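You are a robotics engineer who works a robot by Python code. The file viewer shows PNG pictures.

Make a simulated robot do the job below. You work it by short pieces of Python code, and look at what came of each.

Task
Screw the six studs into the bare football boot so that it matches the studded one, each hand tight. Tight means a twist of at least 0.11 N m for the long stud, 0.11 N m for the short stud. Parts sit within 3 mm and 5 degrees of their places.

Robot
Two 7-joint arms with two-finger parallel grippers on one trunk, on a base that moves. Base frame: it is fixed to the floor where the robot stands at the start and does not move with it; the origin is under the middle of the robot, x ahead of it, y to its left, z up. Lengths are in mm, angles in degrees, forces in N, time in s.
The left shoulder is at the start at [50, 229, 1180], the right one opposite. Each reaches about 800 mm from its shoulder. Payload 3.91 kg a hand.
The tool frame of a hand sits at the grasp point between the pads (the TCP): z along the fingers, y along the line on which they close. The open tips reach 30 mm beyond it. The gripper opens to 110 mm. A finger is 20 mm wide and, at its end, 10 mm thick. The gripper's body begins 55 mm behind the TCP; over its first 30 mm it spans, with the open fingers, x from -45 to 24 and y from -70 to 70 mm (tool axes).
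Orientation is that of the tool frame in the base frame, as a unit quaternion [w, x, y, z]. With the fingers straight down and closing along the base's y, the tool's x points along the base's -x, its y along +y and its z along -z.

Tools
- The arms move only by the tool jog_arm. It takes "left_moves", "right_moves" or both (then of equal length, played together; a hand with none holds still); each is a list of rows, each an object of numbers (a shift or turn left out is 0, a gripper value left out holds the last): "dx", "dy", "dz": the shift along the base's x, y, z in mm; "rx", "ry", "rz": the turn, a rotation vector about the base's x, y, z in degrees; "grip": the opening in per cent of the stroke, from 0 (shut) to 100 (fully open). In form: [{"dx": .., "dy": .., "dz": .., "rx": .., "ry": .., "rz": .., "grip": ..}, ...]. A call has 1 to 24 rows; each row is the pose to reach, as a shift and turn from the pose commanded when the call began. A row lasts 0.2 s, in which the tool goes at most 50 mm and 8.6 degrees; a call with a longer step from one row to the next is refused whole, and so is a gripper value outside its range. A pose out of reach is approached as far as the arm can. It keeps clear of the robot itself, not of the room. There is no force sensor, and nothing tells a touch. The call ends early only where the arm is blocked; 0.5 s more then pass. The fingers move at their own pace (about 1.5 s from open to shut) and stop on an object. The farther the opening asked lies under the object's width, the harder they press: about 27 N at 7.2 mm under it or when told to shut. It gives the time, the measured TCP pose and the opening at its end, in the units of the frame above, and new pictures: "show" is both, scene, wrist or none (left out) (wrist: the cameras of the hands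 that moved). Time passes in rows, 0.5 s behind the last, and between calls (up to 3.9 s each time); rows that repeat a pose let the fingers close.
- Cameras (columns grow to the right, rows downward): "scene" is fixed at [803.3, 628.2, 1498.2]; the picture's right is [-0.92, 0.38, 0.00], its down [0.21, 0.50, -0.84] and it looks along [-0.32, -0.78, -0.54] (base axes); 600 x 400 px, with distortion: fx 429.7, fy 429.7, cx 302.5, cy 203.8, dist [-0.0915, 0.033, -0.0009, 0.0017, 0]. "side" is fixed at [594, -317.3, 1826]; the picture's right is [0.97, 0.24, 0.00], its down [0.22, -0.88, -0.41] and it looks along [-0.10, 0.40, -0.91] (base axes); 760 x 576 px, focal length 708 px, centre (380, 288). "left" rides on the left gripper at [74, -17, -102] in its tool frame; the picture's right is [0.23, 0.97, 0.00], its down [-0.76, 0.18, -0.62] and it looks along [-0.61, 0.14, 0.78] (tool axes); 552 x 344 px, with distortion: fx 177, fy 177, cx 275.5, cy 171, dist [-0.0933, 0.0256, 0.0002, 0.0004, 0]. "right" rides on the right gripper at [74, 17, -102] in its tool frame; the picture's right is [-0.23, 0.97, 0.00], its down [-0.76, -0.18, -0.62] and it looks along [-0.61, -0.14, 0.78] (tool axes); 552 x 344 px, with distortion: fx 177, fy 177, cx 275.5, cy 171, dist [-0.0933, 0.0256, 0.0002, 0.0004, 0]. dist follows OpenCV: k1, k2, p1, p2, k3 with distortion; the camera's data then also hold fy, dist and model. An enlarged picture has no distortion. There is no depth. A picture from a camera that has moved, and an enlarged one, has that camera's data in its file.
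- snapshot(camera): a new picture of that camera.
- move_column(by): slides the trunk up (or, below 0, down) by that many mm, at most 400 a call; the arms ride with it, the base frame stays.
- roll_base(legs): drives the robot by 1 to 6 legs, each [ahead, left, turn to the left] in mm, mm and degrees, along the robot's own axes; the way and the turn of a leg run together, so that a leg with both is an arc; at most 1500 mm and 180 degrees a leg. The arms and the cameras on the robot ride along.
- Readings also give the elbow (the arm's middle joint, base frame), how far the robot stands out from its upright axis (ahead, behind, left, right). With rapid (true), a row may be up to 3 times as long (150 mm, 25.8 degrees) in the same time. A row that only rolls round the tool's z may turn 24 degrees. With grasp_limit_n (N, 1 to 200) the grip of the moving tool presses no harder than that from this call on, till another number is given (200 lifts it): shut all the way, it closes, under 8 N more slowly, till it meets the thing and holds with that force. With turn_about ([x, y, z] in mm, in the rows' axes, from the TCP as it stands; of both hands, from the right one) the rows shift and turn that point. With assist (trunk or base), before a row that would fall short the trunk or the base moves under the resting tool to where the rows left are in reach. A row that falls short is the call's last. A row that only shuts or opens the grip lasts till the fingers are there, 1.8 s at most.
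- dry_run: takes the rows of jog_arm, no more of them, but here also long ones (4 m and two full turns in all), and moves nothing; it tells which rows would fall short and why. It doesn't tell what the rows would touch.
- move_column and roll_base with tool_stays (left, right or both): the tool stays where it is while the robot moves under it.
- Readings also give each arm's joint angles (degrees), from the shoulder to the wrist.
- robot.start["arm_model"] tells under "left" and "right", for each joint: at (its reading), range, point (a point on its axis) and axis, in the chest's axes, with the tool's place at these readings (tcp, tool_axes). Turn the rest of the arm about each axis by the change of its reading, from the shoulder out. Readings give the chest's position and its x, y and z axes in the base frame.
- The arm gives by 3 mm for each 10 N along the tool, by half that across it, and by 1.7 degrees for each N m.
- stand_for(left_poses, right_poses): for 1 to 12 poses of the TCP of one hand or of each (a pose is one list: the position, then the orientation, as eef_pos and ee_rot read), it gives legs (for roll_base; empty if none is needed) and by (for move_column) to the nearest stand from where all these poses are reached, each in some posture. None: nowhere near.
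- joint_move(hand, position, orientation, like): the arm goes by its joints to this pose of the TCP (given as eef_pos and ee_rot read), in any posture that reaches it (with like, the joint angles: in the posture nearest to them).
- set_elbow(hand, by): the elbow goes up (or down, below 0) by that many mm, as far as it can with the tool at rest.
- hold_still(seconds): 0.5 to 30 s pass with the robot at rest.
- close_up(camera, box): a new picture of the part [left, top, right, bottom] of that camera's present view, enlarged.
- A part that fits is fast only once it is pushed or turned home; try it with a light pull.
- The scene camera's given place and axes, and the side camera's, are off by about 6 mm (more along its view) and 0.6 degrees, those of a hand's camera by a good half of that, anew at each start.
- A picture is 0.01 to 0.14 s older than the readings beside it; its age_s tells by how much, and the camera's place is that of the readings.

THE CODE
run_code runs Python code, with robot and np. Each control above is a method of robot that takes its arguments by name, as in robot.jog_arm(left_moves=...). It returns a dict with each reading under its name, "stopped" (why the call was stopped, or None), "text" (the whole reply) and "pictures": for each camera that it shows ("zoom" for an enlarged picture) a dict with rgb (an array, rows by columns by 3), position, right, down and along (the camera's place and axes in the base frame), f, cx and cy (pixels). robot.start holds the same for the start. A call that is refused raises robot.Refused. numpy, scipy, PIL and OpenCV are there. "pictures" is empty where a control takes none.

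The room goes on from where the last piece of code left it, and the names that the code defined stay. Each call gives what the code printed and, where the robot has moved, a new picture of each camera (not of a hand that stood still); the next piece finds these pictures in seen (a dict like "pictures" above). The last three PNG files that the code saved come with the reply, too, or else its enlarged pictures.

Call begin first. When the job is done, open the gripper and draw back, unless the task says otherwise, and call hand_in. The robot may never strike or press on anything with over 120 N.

Request:
begin()

```text
The code runs in /workdir/runs/start0.
time_s: 0.0
left_eef_pos: [329.7, 123.0, 1293.0]
left_ee_rot: [0.0, 0.0, 1.0, 0.001]
left_gripper_width: 110.2
left_joint angles: [127.0, 33.1, -76.8, 99.1, -50.6, 114.6, -101.2]
left_elbow: [263.2, 380.5, 1343.2]
right_eef_pos: [319.4, -149.5, 1238.9]
right_ee_rot: [0.0, 0.0, 1.0, 0.0]
right_gripper_width: 110.1
right_joint angles: [115.9, 40.2, -69.6, 111.9, -54.9, 114.3, -96.8]
right_elbow: [273.2, -412.9, 1295.5]
trunk travel left (down, up): [-400.0, 103.0]
robot x, y, heading: [2.3, 1.5, -0.3]
stands out: [375.0, 295.0, 447.0, 482.0]
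chest position: [-0.4, -0.2, 1181.4]
chest axes: [[1.0, 0.0, 0.0], [0.0, 1.0, 0.0], [0.0, 0.0, 1.0]]
at 0 s; pictures: scene, right, left, side
```

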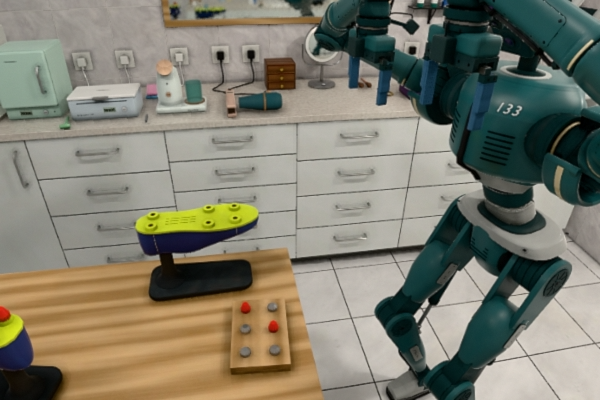

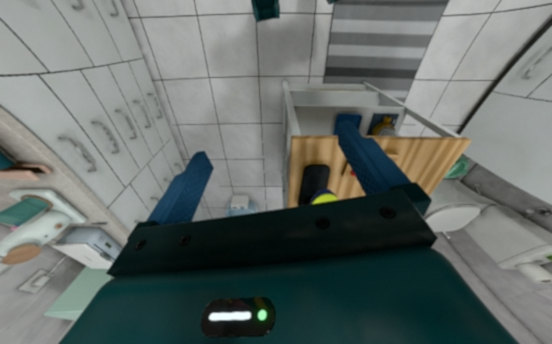

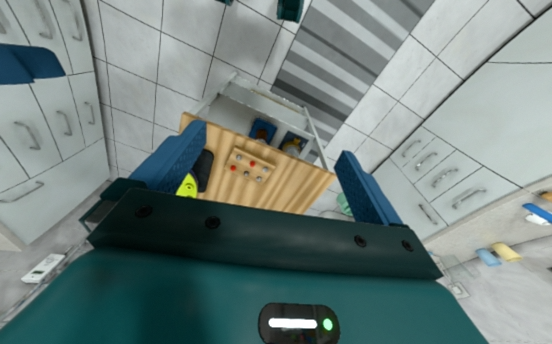

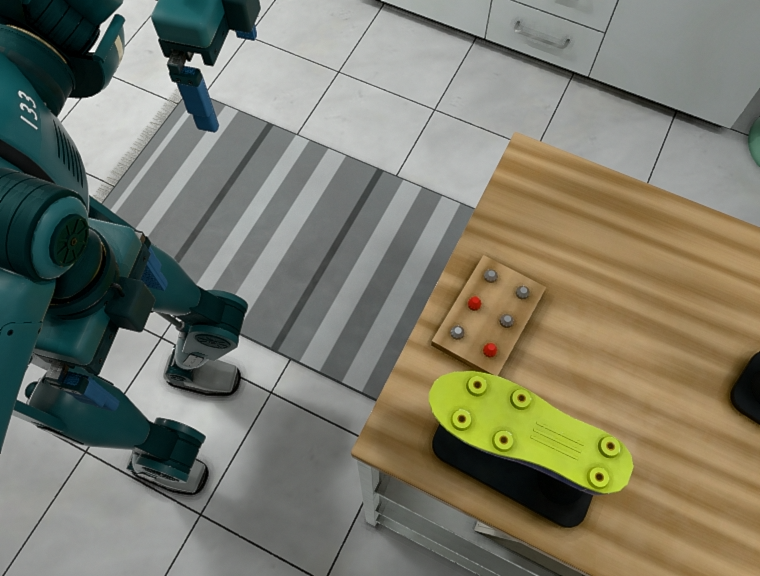

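```python
print(robot.start.keys())
for k,v in robot.start.items():
    if k not in('pictures','text'): print(k,v)
for k,v in robot.start['pictures'].items():
    print(k,{a:(b if a!='rgb' else b.shape) for a,b in v.items()})
r=robot.close_up(camera='scene',box=[0,270,130,400])
r=robot.close_up(camera='scene',box=[120,180,320,380])
r=robot.close_up(camera='side',box=[410,240,570,400])
```

```text
dict_keys(['stopped', 'text', 'time_s', 'left_eef_pos', 'left_ee_rot', 'left_gripper_width', 'left_joint angles', 'left_elbow', 'right_eef_pos', 'right_ee_rot', 'right_gripper_width', 'right_joint angles', 'right_elbow', 'trunk travel left (down, up)', 'robot x, y, heading', 'stands out', 'chest position', 'chest axes', 'pictures', 'arm_model'])
stopped None
time_s 0.0
left_eef_pos [329.7, 123.0, 1293.0]
left_ee_rot [0.0, 0.0, 1.0, 0.001]
left_gripper_width 110.2
left_joint angles [127.0, 33.1, -76.8, 99.1, -50.6, 114.6, -101.2]
left_elbow [263.2, 380.5, 1343.2]
right_eef_pos [319.4, -149.5, 1238.9]
right_ee_rot [0.0, 0.0, 1.0, 0.0]
right_gripper_width 110.1
right_joint angles [115.9, 40.2, -69.6, 111.9, -54.9, 114.3, -96.8]
right_elbow [273.2, -412.9, 1295.5]
trunk travel left (down, up) [-400.0, 103.0]
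robot x, y, heading [2.3, 1.5, -0.3]
stands out [375.0, 295.0, 447.0, 482.0]
chest position [-0.4, -0.2, 1181.4]
chest axes [[1.0, 0.0, 0.0], [0.0, 1.0, 0.0], [0.0, 0.0, 1.0]]
arm_model {'left': {'at': [127.0, 33.09, -76.78, 99.11, -50.58, 114.6, -101.24], 'range': [[-66.0, 170.0], [-23.0, 147.0], [-147.0, 147.0], [2.0, 144.0], [-164.0, 164.0], [-115.0, 115.0], [-172.0, 172.0]], 'point': [[50.0, 164.6, 0.0], [50.0, 229.0, 0.0], [112.2, 279.8, 46.9], [263.2, 382.0, 166.3], [294.3, 304.5, 217.8], [330.5, 122.6, 302.8], [330.5, 122.6, 247.8]], 'axis': [[0.0, -1.0, 0.0], [-0.6017, 0.0, 0.7987], [-0.6691, -0.546, -0.5041], [0.6856, -0.1917, -0.7023], [-0.1773, 0.8917, -0.4164], [0.9808, 0.195, 0.0], [0.0, 0.0002, 1.0]], 'slides': [False, False, False, False, False, False, False], 'tcp': [330.5, 122.6, 112.8], 'tool_axes': [[-1.0, -0.0001, 0.0], [-0.0001, 1.0, -0.0002], [0.0, -0.0002, -1.0]]}, 'right': {'at': [115.86, 40.2, -69.64, 111.9, -54.88, 114.27, -96.8], 'range': [[-66.0, 170.0], [-23.0, 147.0], [-147.0, 147.0], [2.0, 144.0], [-164.0, 164.0], [-115.0, 115.0], [-172.0, 172.0]], 'point': [[50.0, -164.6, 0.0], [50.0, -229.0, 0.0], [113.9, -289.0, 31.0], [270.9, -414.8, 114.8], [297.0, -334.5, 164.8], [319.0, -149.9, 248.6], [319.0, -149.9, 193.6]], 'axis': [[0.0, -1.0, 0.0], [0.4362, 0.0, -0.8999], [0.6873, -0.6455, 0.3332], [-0.611, -0.2657, 0.7457], [0.1081, 0.9052, 0.4111], [-0.9929, 0.1185, 0.0001], [-0.0001, 0.0, -1.0]], 'slides': [False, False, False, False, False, False, False], 'tcp': [319.0, -149.9, 58.6], 'tool_axes': [[-1.0, 0.0002, 0.0001], [0.0002, 1.0, 0.0], [-0.0001, 0.0, -1.0]]}}
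scene {'position': array([ 803.3,  628.2, 1498.2]), 'right': array([-0.9242,  0.3819,  0.    ]), 'down': array([ 0.2068,  0.5003, -0.8408]), 'along': array([-0.3211, -0.777 , -0.5414]), 'f': 429.7, 'cx': 302.5, 'cy': 203.8, 'fy': 429.7, 'dist': array([-0.0915,  0.033 , -0.0009,  0.0017,  0.    ]), 'model': 'radial', 'age_s': 0.079, 'rgb': (400, 600, 3)}
right {'position': array([ 245.4, -131.6, 1340.8]), 'right': array([ 2.276e-01,  9.738e-01, -8.000e-04]), 'down': array([ 0.7615, -0.1776,  0.6233]), 'along': array([ 0.6068, -0.1424, -0.782 ]), 'f': 177.0, 'cx': 275.5, 'cy': 171.0, 'fy': 177.0, 'dist': array([-0.0933,  0.0256,  0.0002,  0.0004,  0.    ]), 'model': 'radial', 'age_s': 0.039, 'rgb': (344, 552, 3)}
left {'position': array([ 256. ,  104.4, 1394.3]), 'right': array([-2.263e-01,  9.740e-01,  5.000e-04]), 'down': array([0.7624, 0.1768, 0.6226]), 'along': array([ 0.6063,  0.1413, -0.7826]), 'f': 177.0, 'cx': 275.5, 'cy': 171.0, 'fy': 177.0, 'dist': array([-0.0933,  0.0256,  0.0002,  0.0004,  0.    ]), 'model': 'radial', 'age_s': 0.038, 'rgb': (344, 552, 3)}
side {'position': array([ 594. , -317.3, 1826. ]), 'right': array([0.9699, 0.2437, 0.    ]), 'down': array([ 0.2218, -0.8829, -0.414 ]), 'along': array([-0.1009,  0.4015, -0.9103]), 'f': 707.8, 'cx': 380.0, 'cy': 288.0, 'age_s': 0.056, 'rgb': (576, 760, 3)}
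at 0 s; pictures: 002_zoom.png, 003_zoom.png, 004_zoom.png
```

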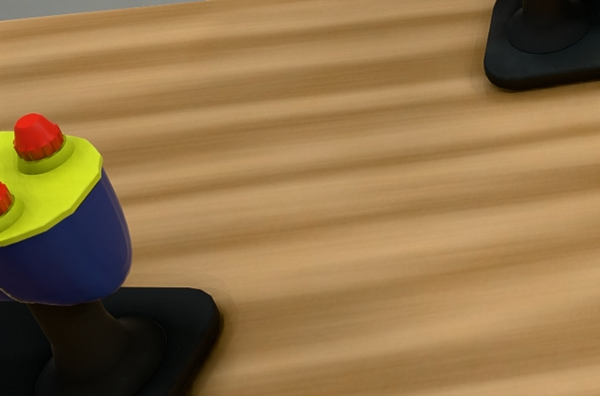

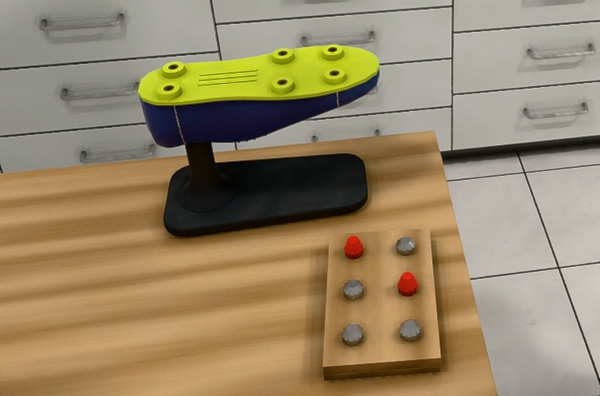

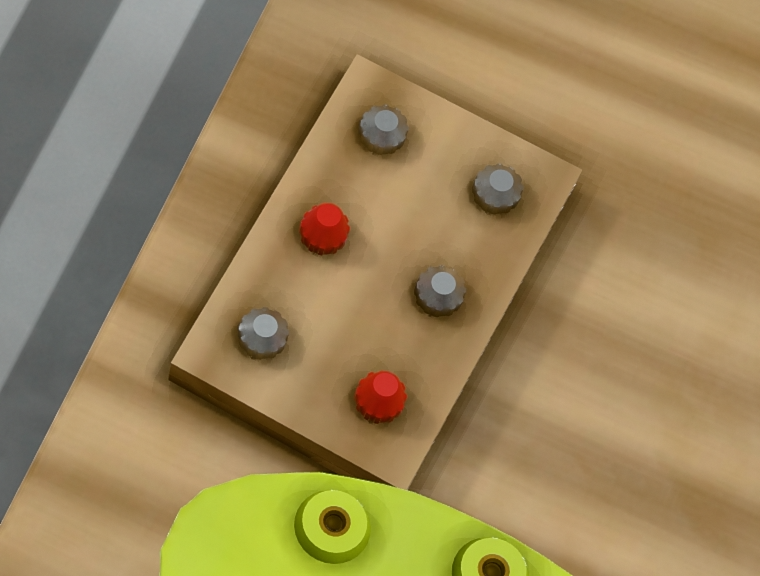

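```python
import cv2, numpy as np
from PIL import Image
from scipy.spatial.transform import Rotation as Rot
def ray(p,u,v):
    if 'dist' in p and p['dist'] is not None and np.any(p['dist']):
        K=np.array([[p['f'],0,p['cx']],[0,p.get('fy',p['f']),p['cy']],[0,0,1]])
        x,y=cv2.undistortPointsIter(np.array([[[u,v]]],float),K,np.array(p['dist'],float),None,None,(3,100,1e-9))[0,0]
    else:
        x=(u-p['cx'])/p['f']; y=(v-p['cy'])/p.get('fy',p['f'])
    d=x*np.array(p['right'])+y*np.array(p['down'])+np.array(p['along'])
    return np.array(p['position'],float), d/np.linalg.norm(d)
def tri(rays):
    A=np.zeros((3,3));b=np.zeros(3)
    for o,d in rays:
        M=np.eye(3)-np.outer(d,d);A+=M;b+=M@o
    X=np.linalg.solve(A,b)
    return X,[float(np.linalg.norm(np.cross(X-o,d))) for o,d in rays]
def onz(p,u,v,z):
    o,d=ray(p,u,v); return o+d*(z-o[2])/d[2]
def proj(p,X):
    X=np.array(X,float)-p['position']
    c=np.array([X@p['right'],X@p['down'],X@p['along']])
    x,y=c[0]/c[2],c[1]/c[2]
    if 'dist' in p and p['dist'] is not None:
        k1,k2,p1,p2,k3=p['dist'];r2=x*x+y*y;s=1+k1*r2+k2*r2*r2+k3*r2**3
        x,y=x*s+2*p1*x*y+p2*(r2+2*x*x),y*s+p1*(r2+2*y*y)+2*p2*x*y
    return np.array([p['cx']+p['f']*x,p['cy']+p.get('fy',p['f'])*y])
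def meta(p): return {a:(b if a!='rgb' else b.shape) for a,b in p.items()}
def save(p,name): Image.fromarray(p['rgb'] if isinstance(p,dict) else p).save(name)
zs=robot.close_up(camera='scene',box=[125,180,275,280])['pictures']['zoom']
zd=robot.close_up(camera='side',box=[420,345,640,512])['pictures']['zoom']
zs2=robot.close_up(camera='scene',box=[200,285,335,375])['pictures']['zoom']
print(meta(zs),meta(zd),meta(zs2))
```

```text
{'position': array([ 803.3,  628.2, 1498.2]), 'right': array([-0.9242,  0.3819,  0.    ]), 'down': array([ 0.2068,  0.5003, -0.8408]), 'along': array([-0.3211, -0.777 , -0.5414]), 'f': 1668.7, 'cx': 705.1, 'cy': 93.6, 'age_s': 0.079, 'rgb': (396, 600, 3)} {'position': array([ 594. , -317.3, 1826. ]), 'right': array([0.9699, 0.2437, 0.    ]), 'down': array([ 0.2218, -0.8829, -0.414 ]), 'along': array([-0.1009,  0.4015, -0.9103]), 'f': 2441.2, 'cx': -137.4, 'cy': -196.6, 'age_s': 0.056, 'rgb': (576, 760, 3)} {'position': array([ 803.3,  628.2, 1498.2]), 'right': array([-0.9242,  0.3819,  0.    ]), 'down': array([ 0.2068,  0.5003, -0.8408]), 'along': array([-0.3211, -0.777 , -0.5414]), 'f': 1821.9, 'cx': 452.4, 'cy': -345.8, 'age_s': 0.079, 'rgb': (396, 600, 3)}
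at 0 s; pictures: 005_zoom.png, 006_zoom.png, 007_zoom.png
```

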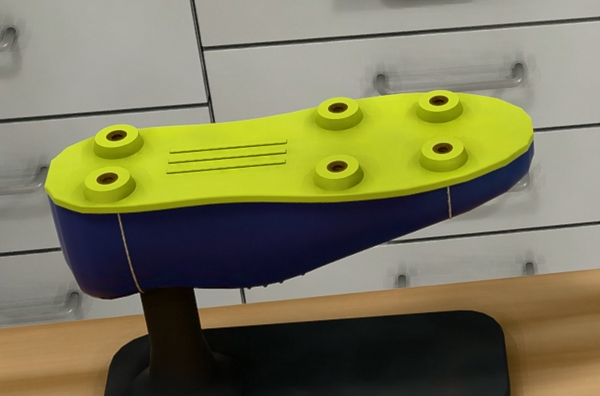

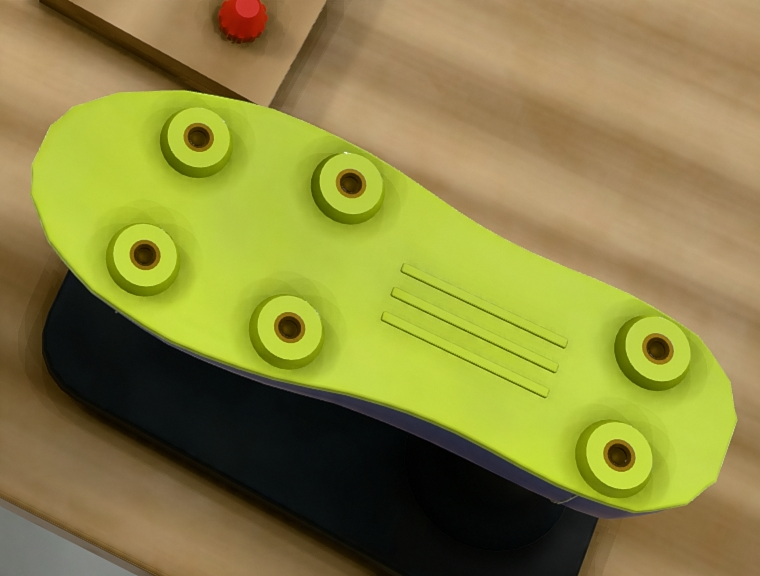

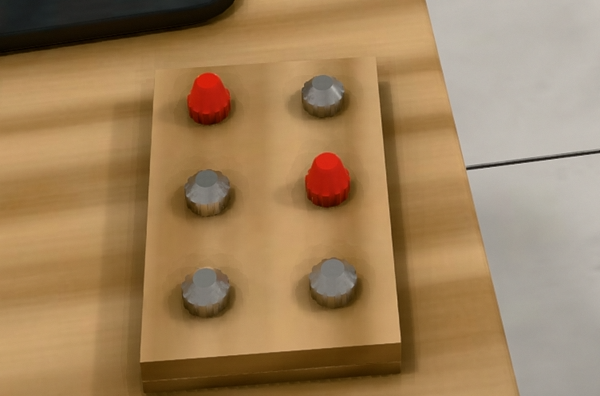

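```python
sc={'toeL':(443,149),'toeR':(438,100),'midL':(337,166),'midR':(338,107),'heelL':(107,178),'heelR':(117,135)}
sd={'toeL':(199,137),'toeR':(145,255),'midL':(351,183),'midR':(289,327),'heelL':(658,348),'heelR':(620,455)}
H0={}
for k in sc:
    X,e=tri([ray(zs,*sc[k]),ray(zd,*sd[k])]);H0[k]=X;print(k,X.round(1),np.round(e,1))
zd2=robot.close_up(camera='side',box=[410,240,570,400])['pictures']['zoom']
sc={'r1':(208,78),'g1':(323,81),'g2':(207,177),'r2':(328,159),'g3':(205,276),'g4':(333,265)}
sd={'r1':(386,384),'g1':(265,325),'g2':(443,283),'r2':(329,215),'g3':(501,180),'g4':(386,121)}
S0={}
for k in sc:
    X,e=tri([ray(zs2,*sc[k]),ray(zd2,*sd[k])]);S0[k]=X;print(k,X.round(1),np.round(e,1))
for a,b in [((141,361),(581,171)),((400,343),(357,55)),((377,57),(171,364))]:
    print(tri([ray(zs2,*a),ray(zd2,*b)]))
P=robot.start['pictures']
print('table corner',tri([ray(P['scene'],288,248),ray(P['side'],353,453)]))
print(onz(P['side'],515,132,840), onz(P['scene'],5,310,1020))
```

```text
toeL [ 654.1  -57.2 1021.5] [7.8 7.8]
toeR [ 644.6 -101.8 1021.7] [8.1 8.1]
midL [ 706.8  -60.5 1022.7] [7.7 7.7]
midR [ 695.  -113.6 1022.3] [7.7 7.7]
heelL [ 813.1  -90.5 1023.7] [7.2 7.2]
heelR [ 804.9 -128.  1023.4] [6.9 6.9]
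r1 [672.2  43.8 891.4] [8.6 8.6]
g1 [622.3  58.7 884.5] [9.1 9.1]
g2 [687.2  93.7 885.3] [8.8 8.8]
r2 [637.3 108.6 891. ] [8.7 8.7]
g3 [702.2 143.5 885.9] [8.8 8.8]
g4 [652.3 157.9 885.8] [8.9 8.9]
(array([734.91294594, 162.52238529, 872.35811007]), [8.77483107789756, 8.774831077897732])
(array([636.07766621, 192.49956152, 870.80400086]), [9.33864067803909, 9.338640678039095])
(array([589.30496459,  39.2966899 , 869.07709682]), [8.866640693518308, 8.86664069351827])
table corner (array([ 517.1278325 , -137.81221192,  846.11226744]), [7.211623941642737, 7.211623941642786])
[636.38175288 456.24810133 840.        ] [1057.66840222   46.13284828 1020.        ]
at 0 s; pictures: 008_zoom.png
```

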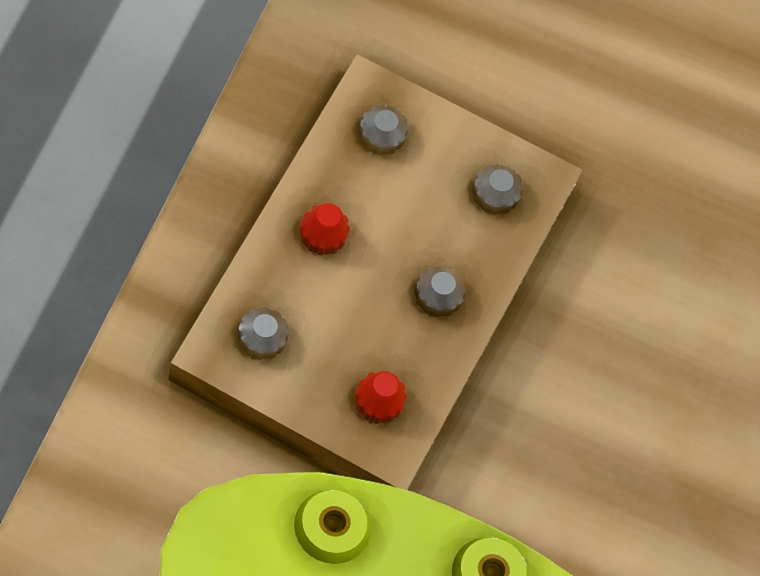

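```python
import time
AM=robot.start['arm_model']
def fk(hand,q):
    m=AM[hand];R=np.eye(3);t=np.zeros(3);pts=[]
    for i in range(7):
        p=np.array(m['point'][i]);a=np.array(m['axis'][i]);a=a/np.linalg.norm(a)
        pts.append(R@p+t)
        Ri=Rot.from_rotvec(a*np.radians(q[i]-m['at'][i])).as_matrix()
        t=R@(p-Ri@p)+t;R=R@Ri
    return R@np.array(m['tcp'])+t,R@np.array(m['tool_axes']).T,pts
print(fk('right',robot.start['right_joint angles'])[:2])
down=[0,0,1,0]
poses=[list(H0[k]+[0,0,35])+down for k in H0]+[list(S0[k]+[0,0,15])+down for k in S0]
print(robot.stand_for(right_poses=[[float(x) for x in p] for p in poses]))
print(robot.stand_for(left_poses=[[float(x) for x in p] for p in poses]))
# robot's own front: toes, knees
print(onz(P['side'],238,385,20),onz(P['side'],207,482,20))
print(tri([ray(P['side'],246,312),ray(P['scene'],425,385)]))
```

```text
(array([ 318.96234471, -149.97151624,   58.94694097]), array([[-9.99999170e-01,  1.11185659e-04,  1.30266790e-03],
       [ 1.11084504e-04,  1.00000001e+00, -7.77447426e-05],
       [-1.30267656e-03, -7.75799711e-05, -9.99999154e-01]]))
{'stopped': None, 'text': 'legs: [[225.0, 75.0, 0.0], [0.0, 0.0, 15.0]]\nby: 0.0', 'legs': [[225.0, 75.0, 0.0], [0.0, 0.0, 15.0]], 'by': 0.0, 'pictures': {}}
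{'stopped': None, 'text': 'legs: [[225.0, -300.0, 0.0], [0.0, 0.0, -15.0]]\nby: 0.0', 'legs': [[225.0, -300.0, 0.0], [0.0, 0.0, -15.0]], 'by': 0.0, 'pictures': {}}
[ 98.93463975 115.24975095  20.        ] [ 105.05556124 -140.99584578   20.        ]
(array([224.96880607, 136.89676373, 506.30220207]), [26.40659010555165, 26.406590105551697])
at 0 s; pictures: scene, side
```

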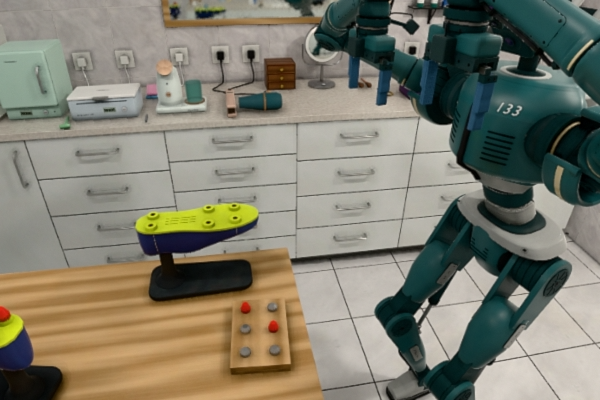

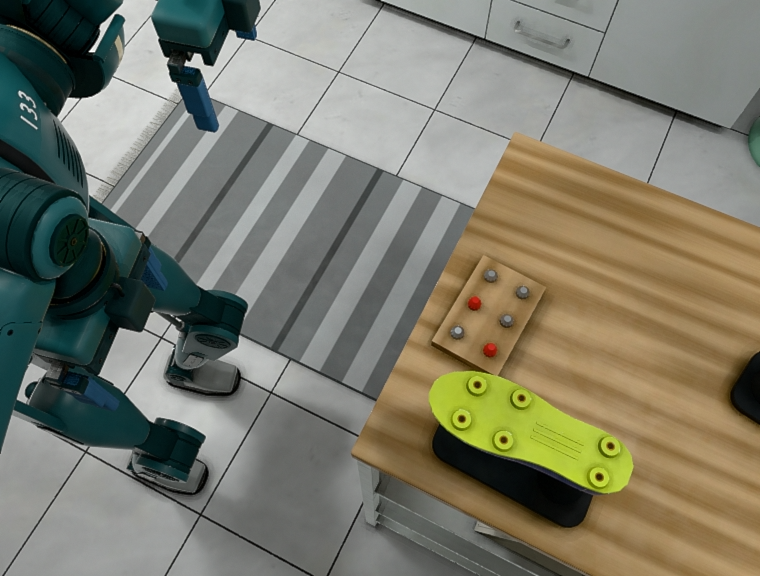

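```python
last=robot.roll_base(legs=[[235,65,0]])
print(last['text'])
```

```text
time_s: 2.1
left_eef_pos: [565.0, 183.4, 1292.3]
left_ee_rot: [0.0, 0.003, 1.0, 0.001]
left_gripper_width: 110.2
left_joint angles: [127.0, 33.1, -76.8, 99.1, -50.6, 114.6, -101.2]
left_elbow: [498.0, 442.7, 1347.5]
right_eef_pos: [553.1, -87.6, 1238.7]
right_ee_rot: [0.0, 0.002, 1.0, 0.0]
right_gripper_width: 110.1
right_joint angles: [115.9, 40.2, -69.6, 111.9, -54.9, 114.3, -96.8]
right_elbow: [503.6, -353.6, 1295.1]
trunk travel left (down, up): [-400.0, 103.0]
robot x, y, heading: [237.1, 63.9, -0.6]
stands out: [376.0, 295.0, 448.0, 481.0]
chest position: [234.1, 62.7, 1179.9]
chest axes: [[1.0, -0.0047, -0.0004], [0.0047, 1.0, -0.0001], [0.0004, 0.0001, 1.0]]
at 2 s; pictures: scene, right, left, side
```

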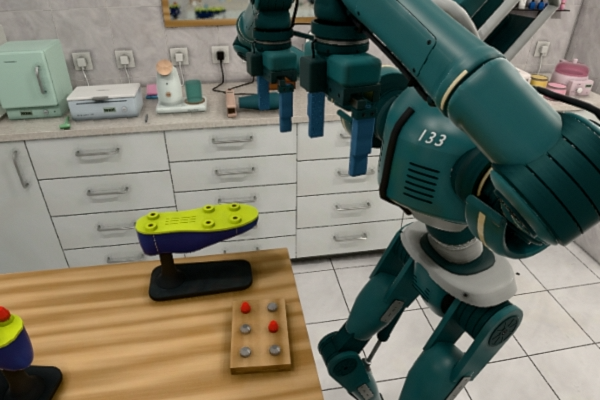

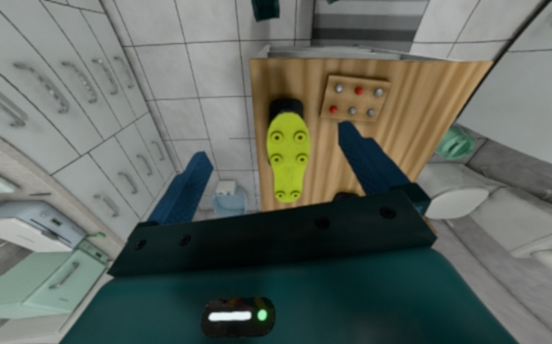

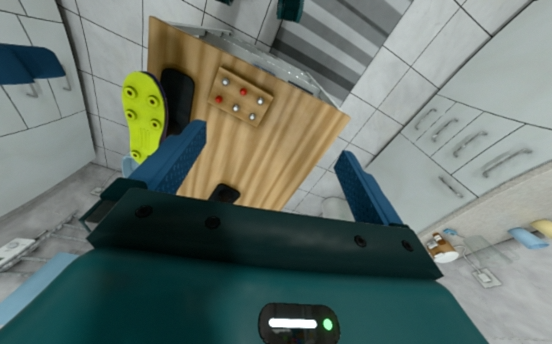

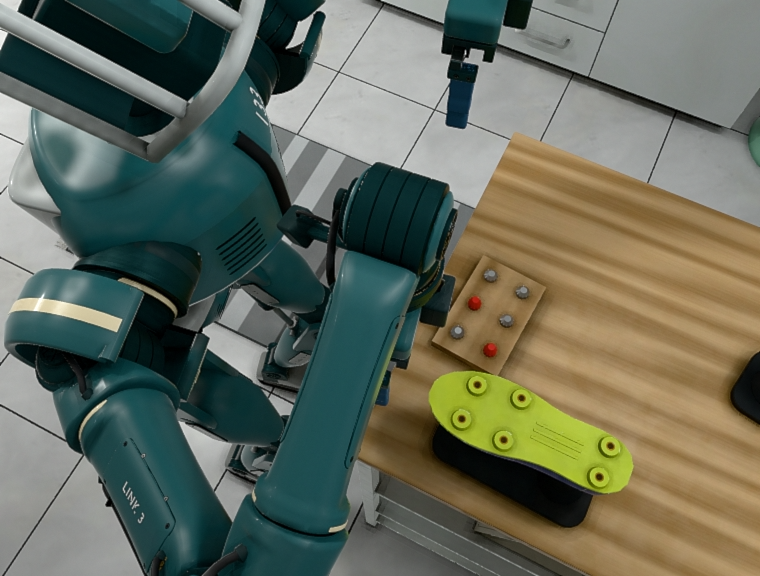

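```python
def qR(q): return Rot.from_quat([q[1],q[2],q[3],q[0]])
def Rq(R):
    x,y,z,w=R.as_quat(); return [float(w),float(x),float(y),float(z)]
RD=qR([0,0,1,0])
def Rz(a): return Rot.from_euler('z',a,degrees=True)
def Ry(a): return Rot.from_euler('y',a,degrees=True)
def Rx(a): return Rot.from_euler('x',a,degrees=True)
def pos(h): return np.array(last[h+'_eef_pos'],float)
def rot(h): return qR(last[h+'_ee_rot'])
def jq(h): return last[h+'_joint angles']
def yaw(h):
    M=(rot(h)*RD.inv()).as_matrix(); return np.degrees(np.arctan2(M[1,0]-M[0,1],M[0,0]+M[1,1]))
def st(h):
    print(h,'t',last['time_s'],'pos',pos(h),'z',rot(h).apply([0,0,1]).round(4),'yaw %.2f'%yaw(h),'w',last[h+'_gripper_width'],'q',jq(h),'stop',last['stopped'])
def row(d,rv,g=None):
    r=dict(dx=float(d[0]),dy=float(d[1]),dz=float(d[2]),rx=float(rv[0]),ry=float(rv[1]),rz=float(rv[2]))
    if g is not None: r['grip']=float(g)
    return r
def jog(h,rows,**kw):
    global last
    last=robot.jog_arm(**{h+'_moves':rows},**kw)
    if last['stopped']: print('STOPPED',last['stopped'])
    return last
def rel(h,d=(0,0,0),rv=(0,0,0),g=None,step=30,astep=7,extra=0,**kw):
    d=np.array(d,float);rv=np.array(rv,float)
    n=max(1,int(np.ceil(np.linalg.norm(d)/step)),int(np.ceil(np.linalg.norm(rv)/astep)))
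    while n>0:
        m=min(n,24-extra);f=m/n
        rows=[row(d*f*(i+1)/m,rv*f*(i+1)/m,g) for i in range(m)]
        if m==n: rows+= [rows[-1]]*extra
        jog(h,rows,**kw)
        if last['stopped']: break
        d=d*(1-f);rv=rv*(1-f);n-=m
    return last
def goto(h,p=None,R=None,g=None,**kw):
    d=np.zeros(3) if p is None else np.array(p,float)-pos(h)
    rv=np.zeros(3) if R is None else (R*rot(h).inv()).as_rotvec(degrees=True)
    return rel(h,d,rv,g,**kw)
def dry(h,p,R):
    d=np.array(p,float)-pos(h);rv=(R*rot(h).inv()).as_rotvec(degrees=True)
    print(robot.dry_run(**{h+'_moves':[row(d,rv)]})['text'])
def snap(c): return robot.snapshot(camera=c)['pictures'][c]
def zoom(c,box): return robot.close_up(camera=c,box=[int(round(b)) for b in box])['pictures']['zoom']
dry('left',[850,200,1270],Rz(-20)*Ry(-45)*RD)
goto('left',[850,200,1270],Rz(-20)*Ry(-45)*RD);st('left')
pl=snap('left');u,v=proj(pl,[1150,30,1020]);print(u,v)
z=zoom('left',[u-80,v-50,u+80,v+50])
```

```text
every row is in reach
left t 4.6 pos [ 850.3  199.9 1271.3] z [ 0.6611 -0.2447 -0.7093] yaw -20.07 w 110.2 q [116.3, 33.7, -88.7, 79.0, -92.1, 69.8, -150.7] stop None
251.06763462374323 90.20659300288251
at 5 s; pictures: scene, left, side, 017_zoom.png
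```

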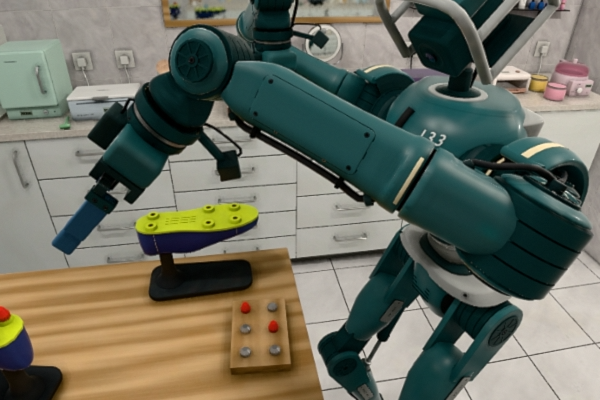

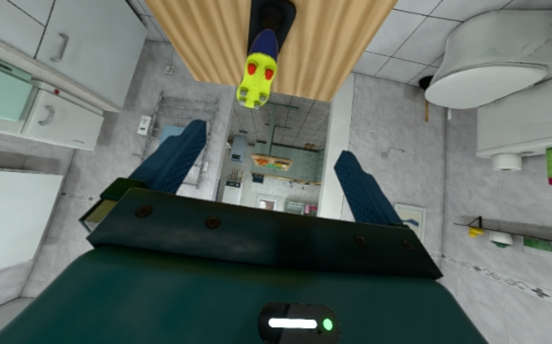

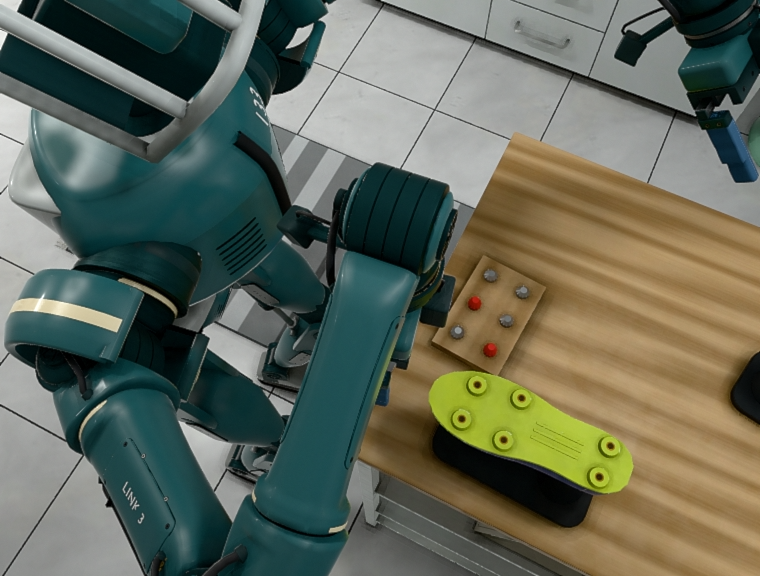

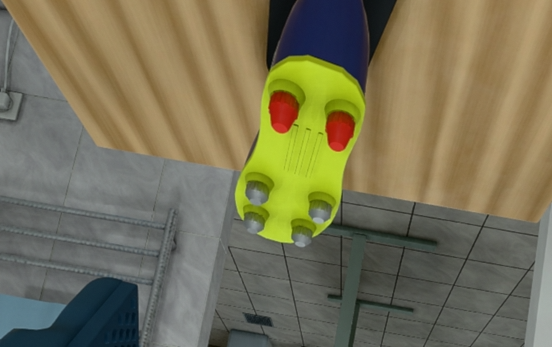

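```python
goto('left',[640,400,1200],RD);st('left')
dry('right',[720,-90,1130],RD)
goto('right',[720,-90,1130],RD);st('right')
pr=snap('right');print(meta(pr))
for k in H0: print(k,proj(pr,H0[k]).round(1))
u,v=proj(pr,[720,-90,1022])
z=zoom('right',[u-110,v-80,u+110,v+60])
```

```text
left t 7.1 pos [ 640.2  399.9 1199.3] z [ 0.004 -0.004 -1.   ] yaw -0.11 w 110.2 q [124.4, 63.8, -94.9, 99.6, -69.8, 112.6, -140.6] stop None
every row is in reach
right t 9.1 pos [ 720.   -90.9 1131.3] z [-0.002  0.    -1.   ] yaw -0.23 w 110.1 q [111.1, 33.6, -95.0, 88.8, -72.5, 97.2, -124.5] stop None
{'position': array([ 645.7,  -70.7, 1230.7]), 'right': array([ 2.311e-01,  9.729e-01, -7.000e-04]), 'down': array([ 0.7611, -0.1802,  0.6231]), 'along': array([ 0.6061, -0.1445, -0.7821]), 'f': 177.0, 'cx': 275.5, 'cy': 171.0, 'fy': 177.0, 'dist': array([-0.0933,  0.0256,  0.0002,  0.0004,  0.    ]), 'model': 'radial', 'age_s': 0.028, 'rgb': (344, 552, 3)}
toeL [290.9  43. ]
toeR [244.9  44.5]
midL [296.7  96.5]
midR [249.1  97.2]
heelL [288.5 172.3]
heelR [263.1 172.5]
at 9 s; pictures: scene, right, left, side, 023_zoom.png
```

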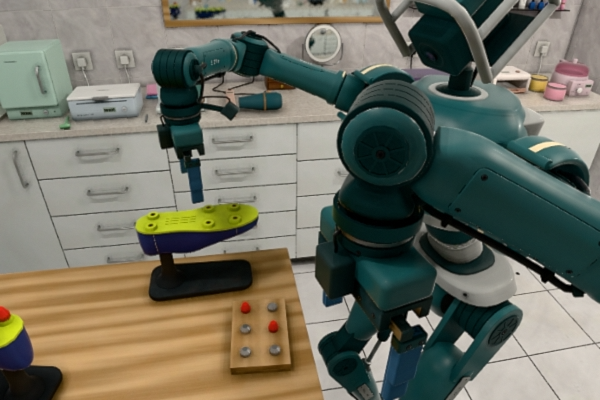

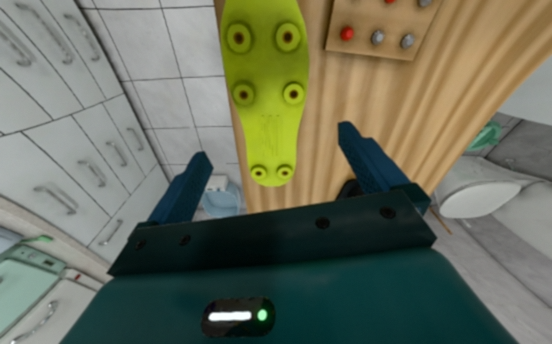

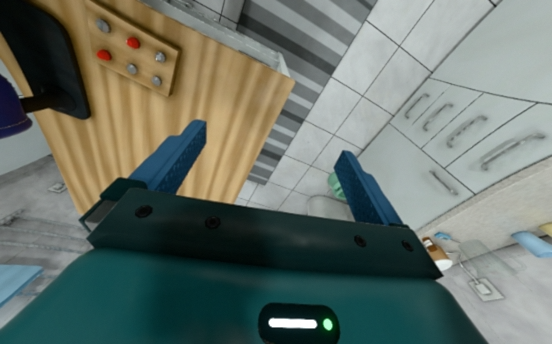

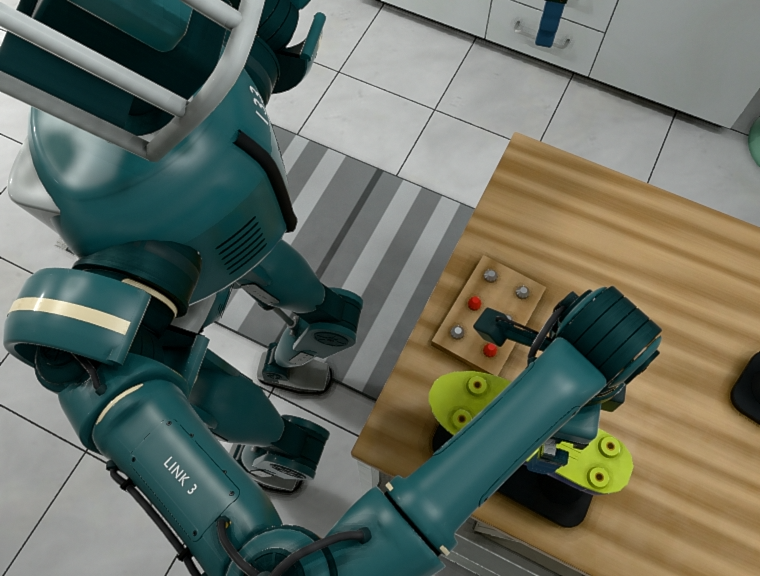

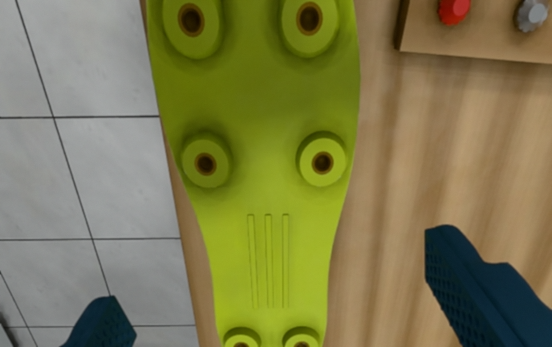

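```python
r=robot.snapshot(camera='right');print(r['text']);print(meta(r['pictures']['right']))
print(meta(seen['right']))
for i in range(4):
    last=robot.hold_still(seconds=0.5);st('right');print(last['chest position'],last['robot x, y, heading'],snap('right')['position'])
```

```text
taken
{'position': array([ 645.7,  -70.7, 1230.7]), 'right': array([ 2.311e-01,  9.729e-01, -7.000e-04]), 'down': array([ 0.7611, -0.1802,  0.6231]), 'along': array([ 0.6061, -0.1445, -0.7821]), 'f': 177.0, 'cx': 275.5, 'cy': 171.0, 'fy': 177.0, 'dist': array([-0.0933,  0.0256,  0.0002,  0.0004,  0.    ]), 'model': 'radial', 'age_s': 0.028, 'rgb': (344, 552, 3)}
{'position': array([ 645.7,  -70.7, 1230.7]), 'right': array([ 2.311e-01,  9.729e-01, -7.000e-04]), 'down': array([ 0.7611, -0.1802,  0.6231]), 'along': array([ 0.6061, -0.1445, -0.7821]), 'f': 177.0, 'cx': 275.5, 'cy': 171.0, 'fy': 177.0, 'dist': array([-0.0933,  0.0256,  0.0002,  0.0004,  0.    ]), 'model': 'radial', 'age_s': 0.028, 'rgb': (344, 552, 3)}
right t 9.6 pos [ 720.   -90.9 1131.5] z [ 0.  0. -1.] yaw -0.23 w 110.1 q [111.1, 33.6, -94.9, 88.9, -72.6, 97.2, -124.4] stop None
[233.8, 62.3, 1181.4] [237.6, 64.0, -0.6] [ 645.6  -70.7 1230.9]
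right t 10.1 pos [ 720.   -91.  1131.6] z [ 0.  0. -1.] yaw -0.23 w 110.1 q [111.1, 33.6, -94.9, 88.9, -72.5, 97.2, -124.4] stop None
[233.8, 62.3, 1181.4] [237.6, 64.0, -0.6] [ 645.6  -70.7 1231. ]
right t 10.6 pos [ 720.   -91.  1131.6] z [ 0.  0. -1.] yaw -0.23 w 110.1 q [111.1, 33.6, -94.9, 88.9, -72.5, 97.2, -124.4] stop None
[233.8, 62.3, 1181.4] [237.6, 64.0, -0.6] [ 645.6  -70.7 1231. ]
right t 11.2 pos [ 720.   -90.9 1131.5] z [ 0.  0. -1.] yaw -0.23 w 110.1 q [111.1, 33.6, -94.9, 88.9, -72.5, 97.2, -124.4] stop None
[233.8, 62.3, 1181.4] [237.6, 64.0, -0.6] [ 645.6  -70.7 1230.9]
at 11 s; pictures: scene, side
```

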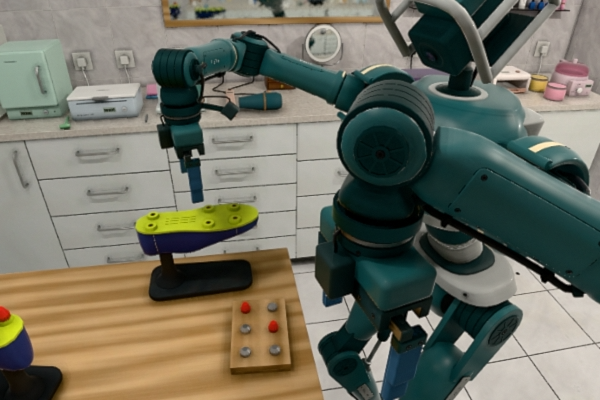

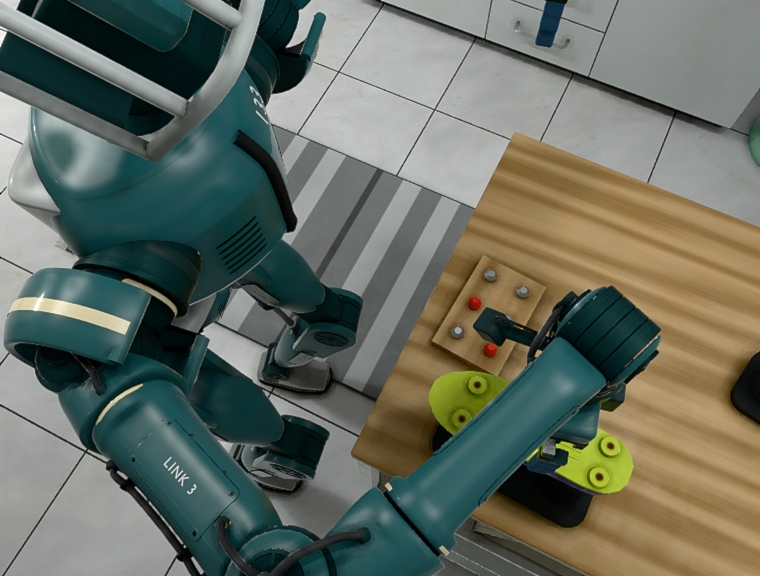

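```python
CT={'right':np.array([74,17,-102.]),'left':np.array([74,-17,-102.])}
def camR(p):
    M=np.array([p['right'],p['down'],p['along']]).T
    U,_,Vt=np.linalg.svd(M);return U@Vt
P0=robot.start['pictures']
CR={h:(RD.inv().as_matrix()@camR(P0[h])) for h in('left','right')}
print(CR)
def zoom_at(c,X,p=None,w=92):
    p=p or snap(c)
    u,v=proj(p,X);H,W=p['rgb'].shape[:2];h=w*H/W
    if not(8<u<W-8 and 8<v<H-8): return None
    l=min(max(u-w/2,0),W-w);t=min(max(v-h/2,0),H-h)
    return zoom(c,[l,t,l+w,t+h])
def find_hole(z,X,rad=9):
    im=z['rgb'].astype(float);u,v=proj(z,X)
    s=z['f']/((np.array(X)-z['position'])@z['along'])
    R,G,B=im[...,0],im[...,1],im[...,2]
    yel=(G>R*0.97)&(G>B*1.8+10)&(G>55)
    n,lab,stats,cen=cv2.connectedComponentsWithStats((~yel).astype(np.uint8))
    best=None
    for i in range(1,n):
        a=stats[i,4]/s/s
        dd=np.hypot(*(cen[i]-[u,v]))/s
        if 25<a<160 and dd<rad and (best is None or dd<best[0]): best=(dd,i)
    if best is None: return None
    m=(lab==best[1]).astype(np.uint8)
    cs,_=cv2.findContours(m,cv2.RETR_EXTERNAL,cv2.CHAIN_APPROX_NONE);c=max(cs,key=len)
    e=cv2.fitEllipse(c)
    ar=cv2.contourArea(c)/(np.pi*e[1][0]*e[1][1]/4)
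    return np.array(e[0]),np.array(e[1])/s,ar
views=[]
def view(h,pts,tag=''):
    p=snap(h);obs={}
    for k,X in pts.items():
        z=zoom_at(h,X,p)
        if z is None: continue
        f=find_hole(z,X)
        if f is None or abs(f[2]-1)>0.04: continue
        obs[k]=((f[0][0]-z['cx'])/z['f'],(f[0][1]-z['cy'])/z['f'],f[1])
    V=dict(h=h,cp=np.array(p['position']),cR=camR(p),pos=pos(h),rot=rot(h),q=jq(h),chest=last['chest position'],cax=last['chest axes'],obs=obs,tag=tag)
    views.append(V);return V
V=view('right',H0);print(V['obs'])
rel('right',[10,0,-40],[0,0,35]);st('right')
V=view('right',H0);print(V['obs'])
z=zoom_at('right',H0['midL'])
```

```text
{'left': array([[ 2.26315201e-01, -7.62350313e-01, -6.06303084e-01],
       [ 9.74053984e-01,  1.76797015e-01,  1.41285713e-01],
       [-5.16632042e-04, -6.22547039e-01,  7.82582211e-01]]), 'right': array([[-2.27619209e-01, -7.61558244e-01, -6.06810133e-01],
       [ 9.73749945e-01, -1.77547827e-01, -1.42435297e-01],
       [ 7.34954349e-04, -6.23302343e-01,  7.81980594e-01]])}
{'toeL': (np.float64(0.07108721664995947), np.float64(-0.7977426799864412), array([10.87765051, 14.04212921])), 'midL': (np.float64(0.10413225681497285), np.float64(-0.442493821523574), array([10.35835484, 11.36732299])), 'midR': (np.float64(-0.18440640913780781), np.float64(-0.4395389391737945), array([10.33762165, 11.69444876])), 'heelL': (np.float64(0.052686273400436655), np.float64(0.011462038496067532), array([ 7.77693488, 10.22861356])), 'heelR': (np.float64(-0.09573583608345514), np.float64(0.013072891365917362), array([ 7.69473216, 10.253705  ]))}
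right t 12.6 pos [ 728.1  -91.4 1089.7] z [ 0.  0. -1.] yaw 34.91 w 110.1 q [104.8, 34.0, -93.3, 89.0, -77.7, 95.2, -160.0] stop None
{'toeL': (np.float64(0.4345940795700379), np.float64(-0.657858832582646), array([10.3464463 , 14.16200664])), 'toeR': (np.float64(0.17684794092506695), np.float64(-0.9204749639913259), array([11.1740956 , 15.44706324])), 'midL': (np.float64(0.21311032760365556), np.float64(-0.3095963946970452), array([ 9.79243478, 11.37568892])), 'midR': (np.float64(-0.06939805761610253), np.float64(-0.5190023567300651), array([10.90194979, 12.16343469])), 'heelL': (np.float64(-0.15685133473979024), np.float64(0.08104049776086034), array([ 7.39320433, 10.51118192])), 'heelR': (np.float64(-0.32233982093600344), np.float64(0.003890243405639215), array([ 7.78861284, 10.90692976]))}
at 13 s; pictures: scene, right, side, 048_zoom.png, 049_zoom.png, 051_zoom.png
```

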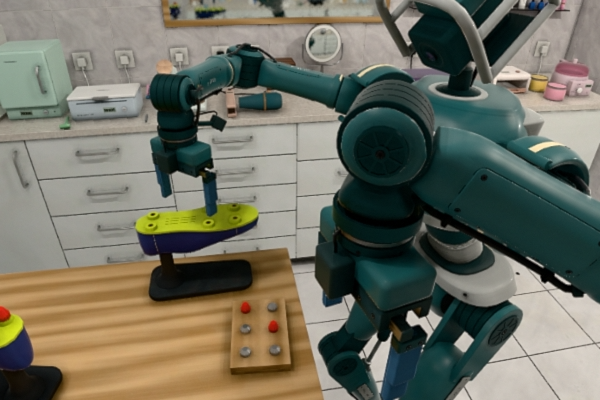

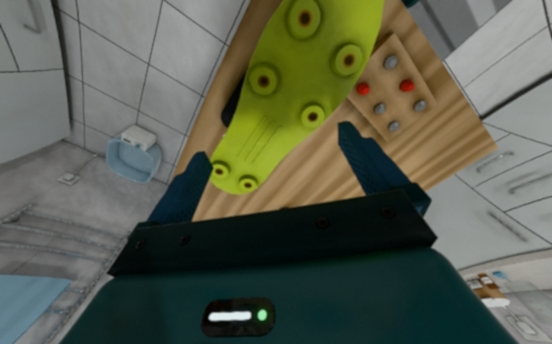

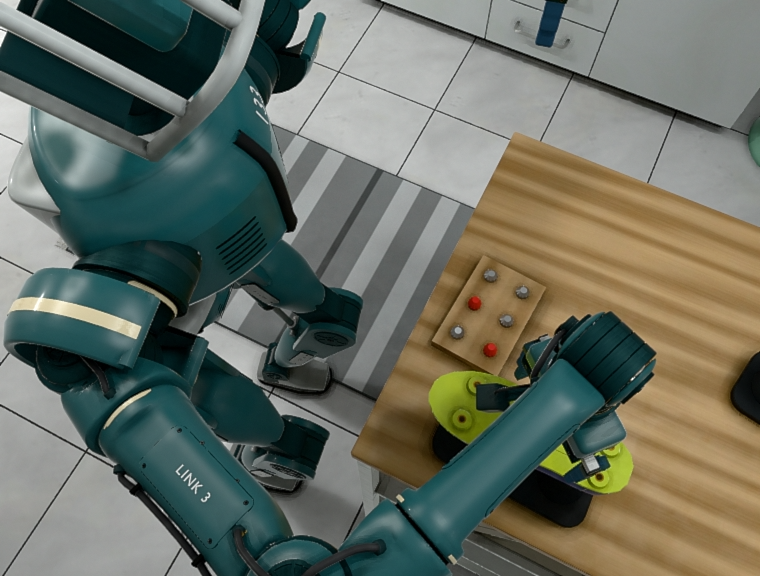

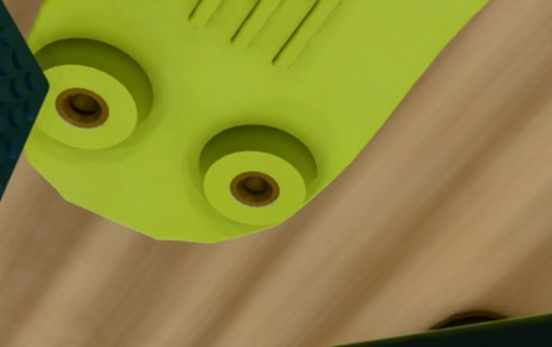

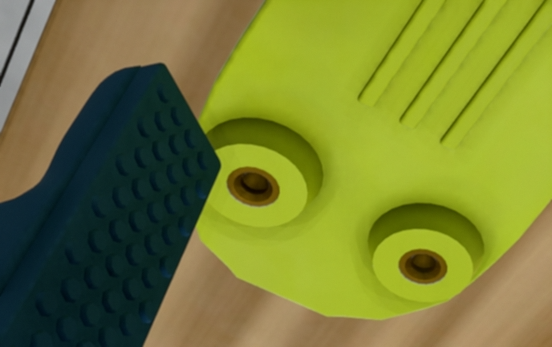

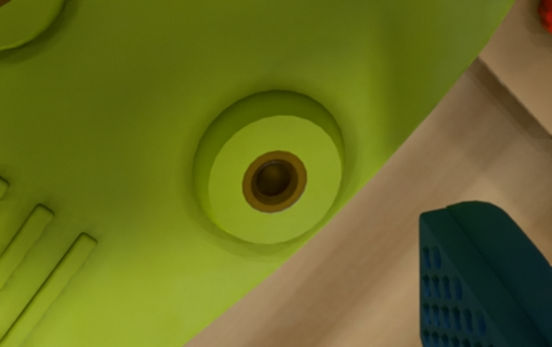

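```python
def roll(h,a,dz=0,g=None,astep=20,**kw):
    n=max(1,int(np.ceil(abs(a)/astep)))
    return jog(h,[row([0,0,dz*(i+1)/n],[0,0,a*(i+1)/n],g) for i in range(n)],**kw)
def settle(t=0.5):
    global last
    last=robot.hold_still(seconds=t)
for i in range(7):
    roll('right',-45);settle();st('right');V=view('right',H0,'roll');print(list(V['obs']), (V['cp']-V['cR']@CR['right'].T@CT['right']).round(1))
for d,a in [([60,0,0],100),([0,40,30],0),([-120,0,0],90),([0,-70,-30],0),([60,0,50],90),([60,30,-50],0),([-110,0,0],0)]:
    if a: roll('right',a)
    rel('right',d);settle();st('right');V=view('right',H0,'mv');print(list(V['obs']), (V['cp']-V['cR']@CR['right'].T@CT['right']).round(1))
```

```text
right t 14.1 pos [ 728.8  -90.3 1090.1] z [-0.0022 -0.0018 -1.    ] yaw -9.98 w 110.1 q [107.5, 33.6, -96.9, 88.8, -75.5, 93.3, -115.6] stop None
['midL', 'heelL'] [ 730.9  -91.3 1089.3]
right t 15.7 pos [ 729.2  -90.2 1088.3] z [-2.7e-03 -8.0e-04 -1.0e+00] yaw -55.18 w 110.1 q [110.1, 33.4, -100.5, 88.9, -73.2, 91.2, -70.9] stop None
['heelL'] [ 730.4  -89.9 1090. ]
right t 17.1 pos [ 731.4  -90.4 1089.5] z [-0.0041  0.0018 -1.    ] yaw -99.98 w 110.1 q [112.8, 32.7, -104.4, 88.5, -70.7, 89.0, -27.1] stop None
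['heelL'] [ 730.9  -88.3 1089.4]
right t 18.7 pos [ 729.6  -90.8 1089.7] z [ 6.3e-03 -1.0e-04 -1.0e+00] yaw -145.20 w 110.1 q [115.7, 32.3, -108.9, 89.3, -68.6, 85.9, 17.5] stop None
[] [ 728.4  -90.6 1089.4]
right t 20.1 pos [ 730.6  -90.2 1090.7] z [ 0.0022  0.0018 -1.    ] yaw 170.24 w 110.1 q [118.9, 31.0, -113.7, 89.0, -65.2, 83.2, 60.9] stop None
['heelL', 'heelR'] [ 730.1  -89.7 1087.8]
right t 21.6 pos [ 729.4  -91.  1091.1] z [ 2.7e-03  8.0e-04 -1.0e+00] yaw 124.82 w 110.1 q [122.9, 29.4, -119.5, 89.0, -61.1, 79.9, 104.5] stop None
['midR', 'heelL', 'heelR'] [ 729.6  -89.5 1089.7]
right t 23.0 pos [ 729.3  -89.5 1089.5] z [ 0.  0. -1.] yaw 80.02 w 110.1 q [126.3, 27.5, -124.9, 89.0, -57.2, 76.7, 147.4] stop None
['toeR', 'midL', 'midR', 'heelR'] [ 729.4  -89.1 1088.8]
right t 25.8 pos [ 789.3  -90.5 1093.6] z [-0.002  0.002 -1.   ] yaw 179.66 w 110.1 q [113.7, 23.9, -111.5, 70.4, -65.8, 87.1, 41.7] stop None
[] [ 789.2  -90.5 1092.7]
right t 27.1 pos [ 790.1  -51.2 1121.1] z [-0.002  0.002 -1.   ] yaw 179.66 w 110.1 q [114.9, 17.7, -109.4, 65.2, -63.8, 90.3, 43.5] stop None
[] [ 789.2  -51.5 1120. ]
right t 30.2 pos [ 670.3  -50.9 1119. ] z [-0.     -0.0028 -1.    ] yaw -90.16 w 110.1 q [115.6, 32.4, -99.3, 99.9, -68.0, 91.2, -24.0] stop None
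['heelL'] [ 669.9  -51.  1117.7]
right t 31.7 pos [ 670.  -121.8 1088. ] z [-0.0014 -0.0042 -1.    ] yaw -90.16 w 110.1 q [114.3, 44.1, -102.7, 105.6, -72.2, 90.0, -30.5] stop None
['heelL', 'heelR'] [ 669.9 -122.5 1087.6]
right t 34.7 pos [ 727.  -121.4 1140.3] z [ 0.004  0.002 -1.   ] yaw -0.11 w 110.1 q [111.8, 36.8, -94.4, 86.8, -73.1, 99.3, -129.4] stop None
['toeL', 'midL', 'midR', 'heelL', 'heelR'] [ 728.7 -120.3 1140.2]
right t 36.3 pos [ 790.5  -90.  1089.5] z [ 0.  0. -1.] yaw 0.00 w 110.1 q [104.7, 25.8, -96.2, 70.3, -77.5, 94.7, -135.9] stop None
['heelL', 'heelR'] [ 790.4  -89.4 1088.7]
right t 38.1 pos [ 681.7  -89.9 1088.7] z [ 0.     0.002 -1.   ] yaw 0.00 w 110.1 q [107.8, 39.0, -95.3, 101.9, -75.1, 92.9, -117.5] stop None
['toeL', 'toeR', 'midL', 'midR'] [ 680.1  -88.7 1086.6]
at 38 s; pictures: scene, right, side, 177_zoom.png, 178_zoom.png, 179_zoom.png
```

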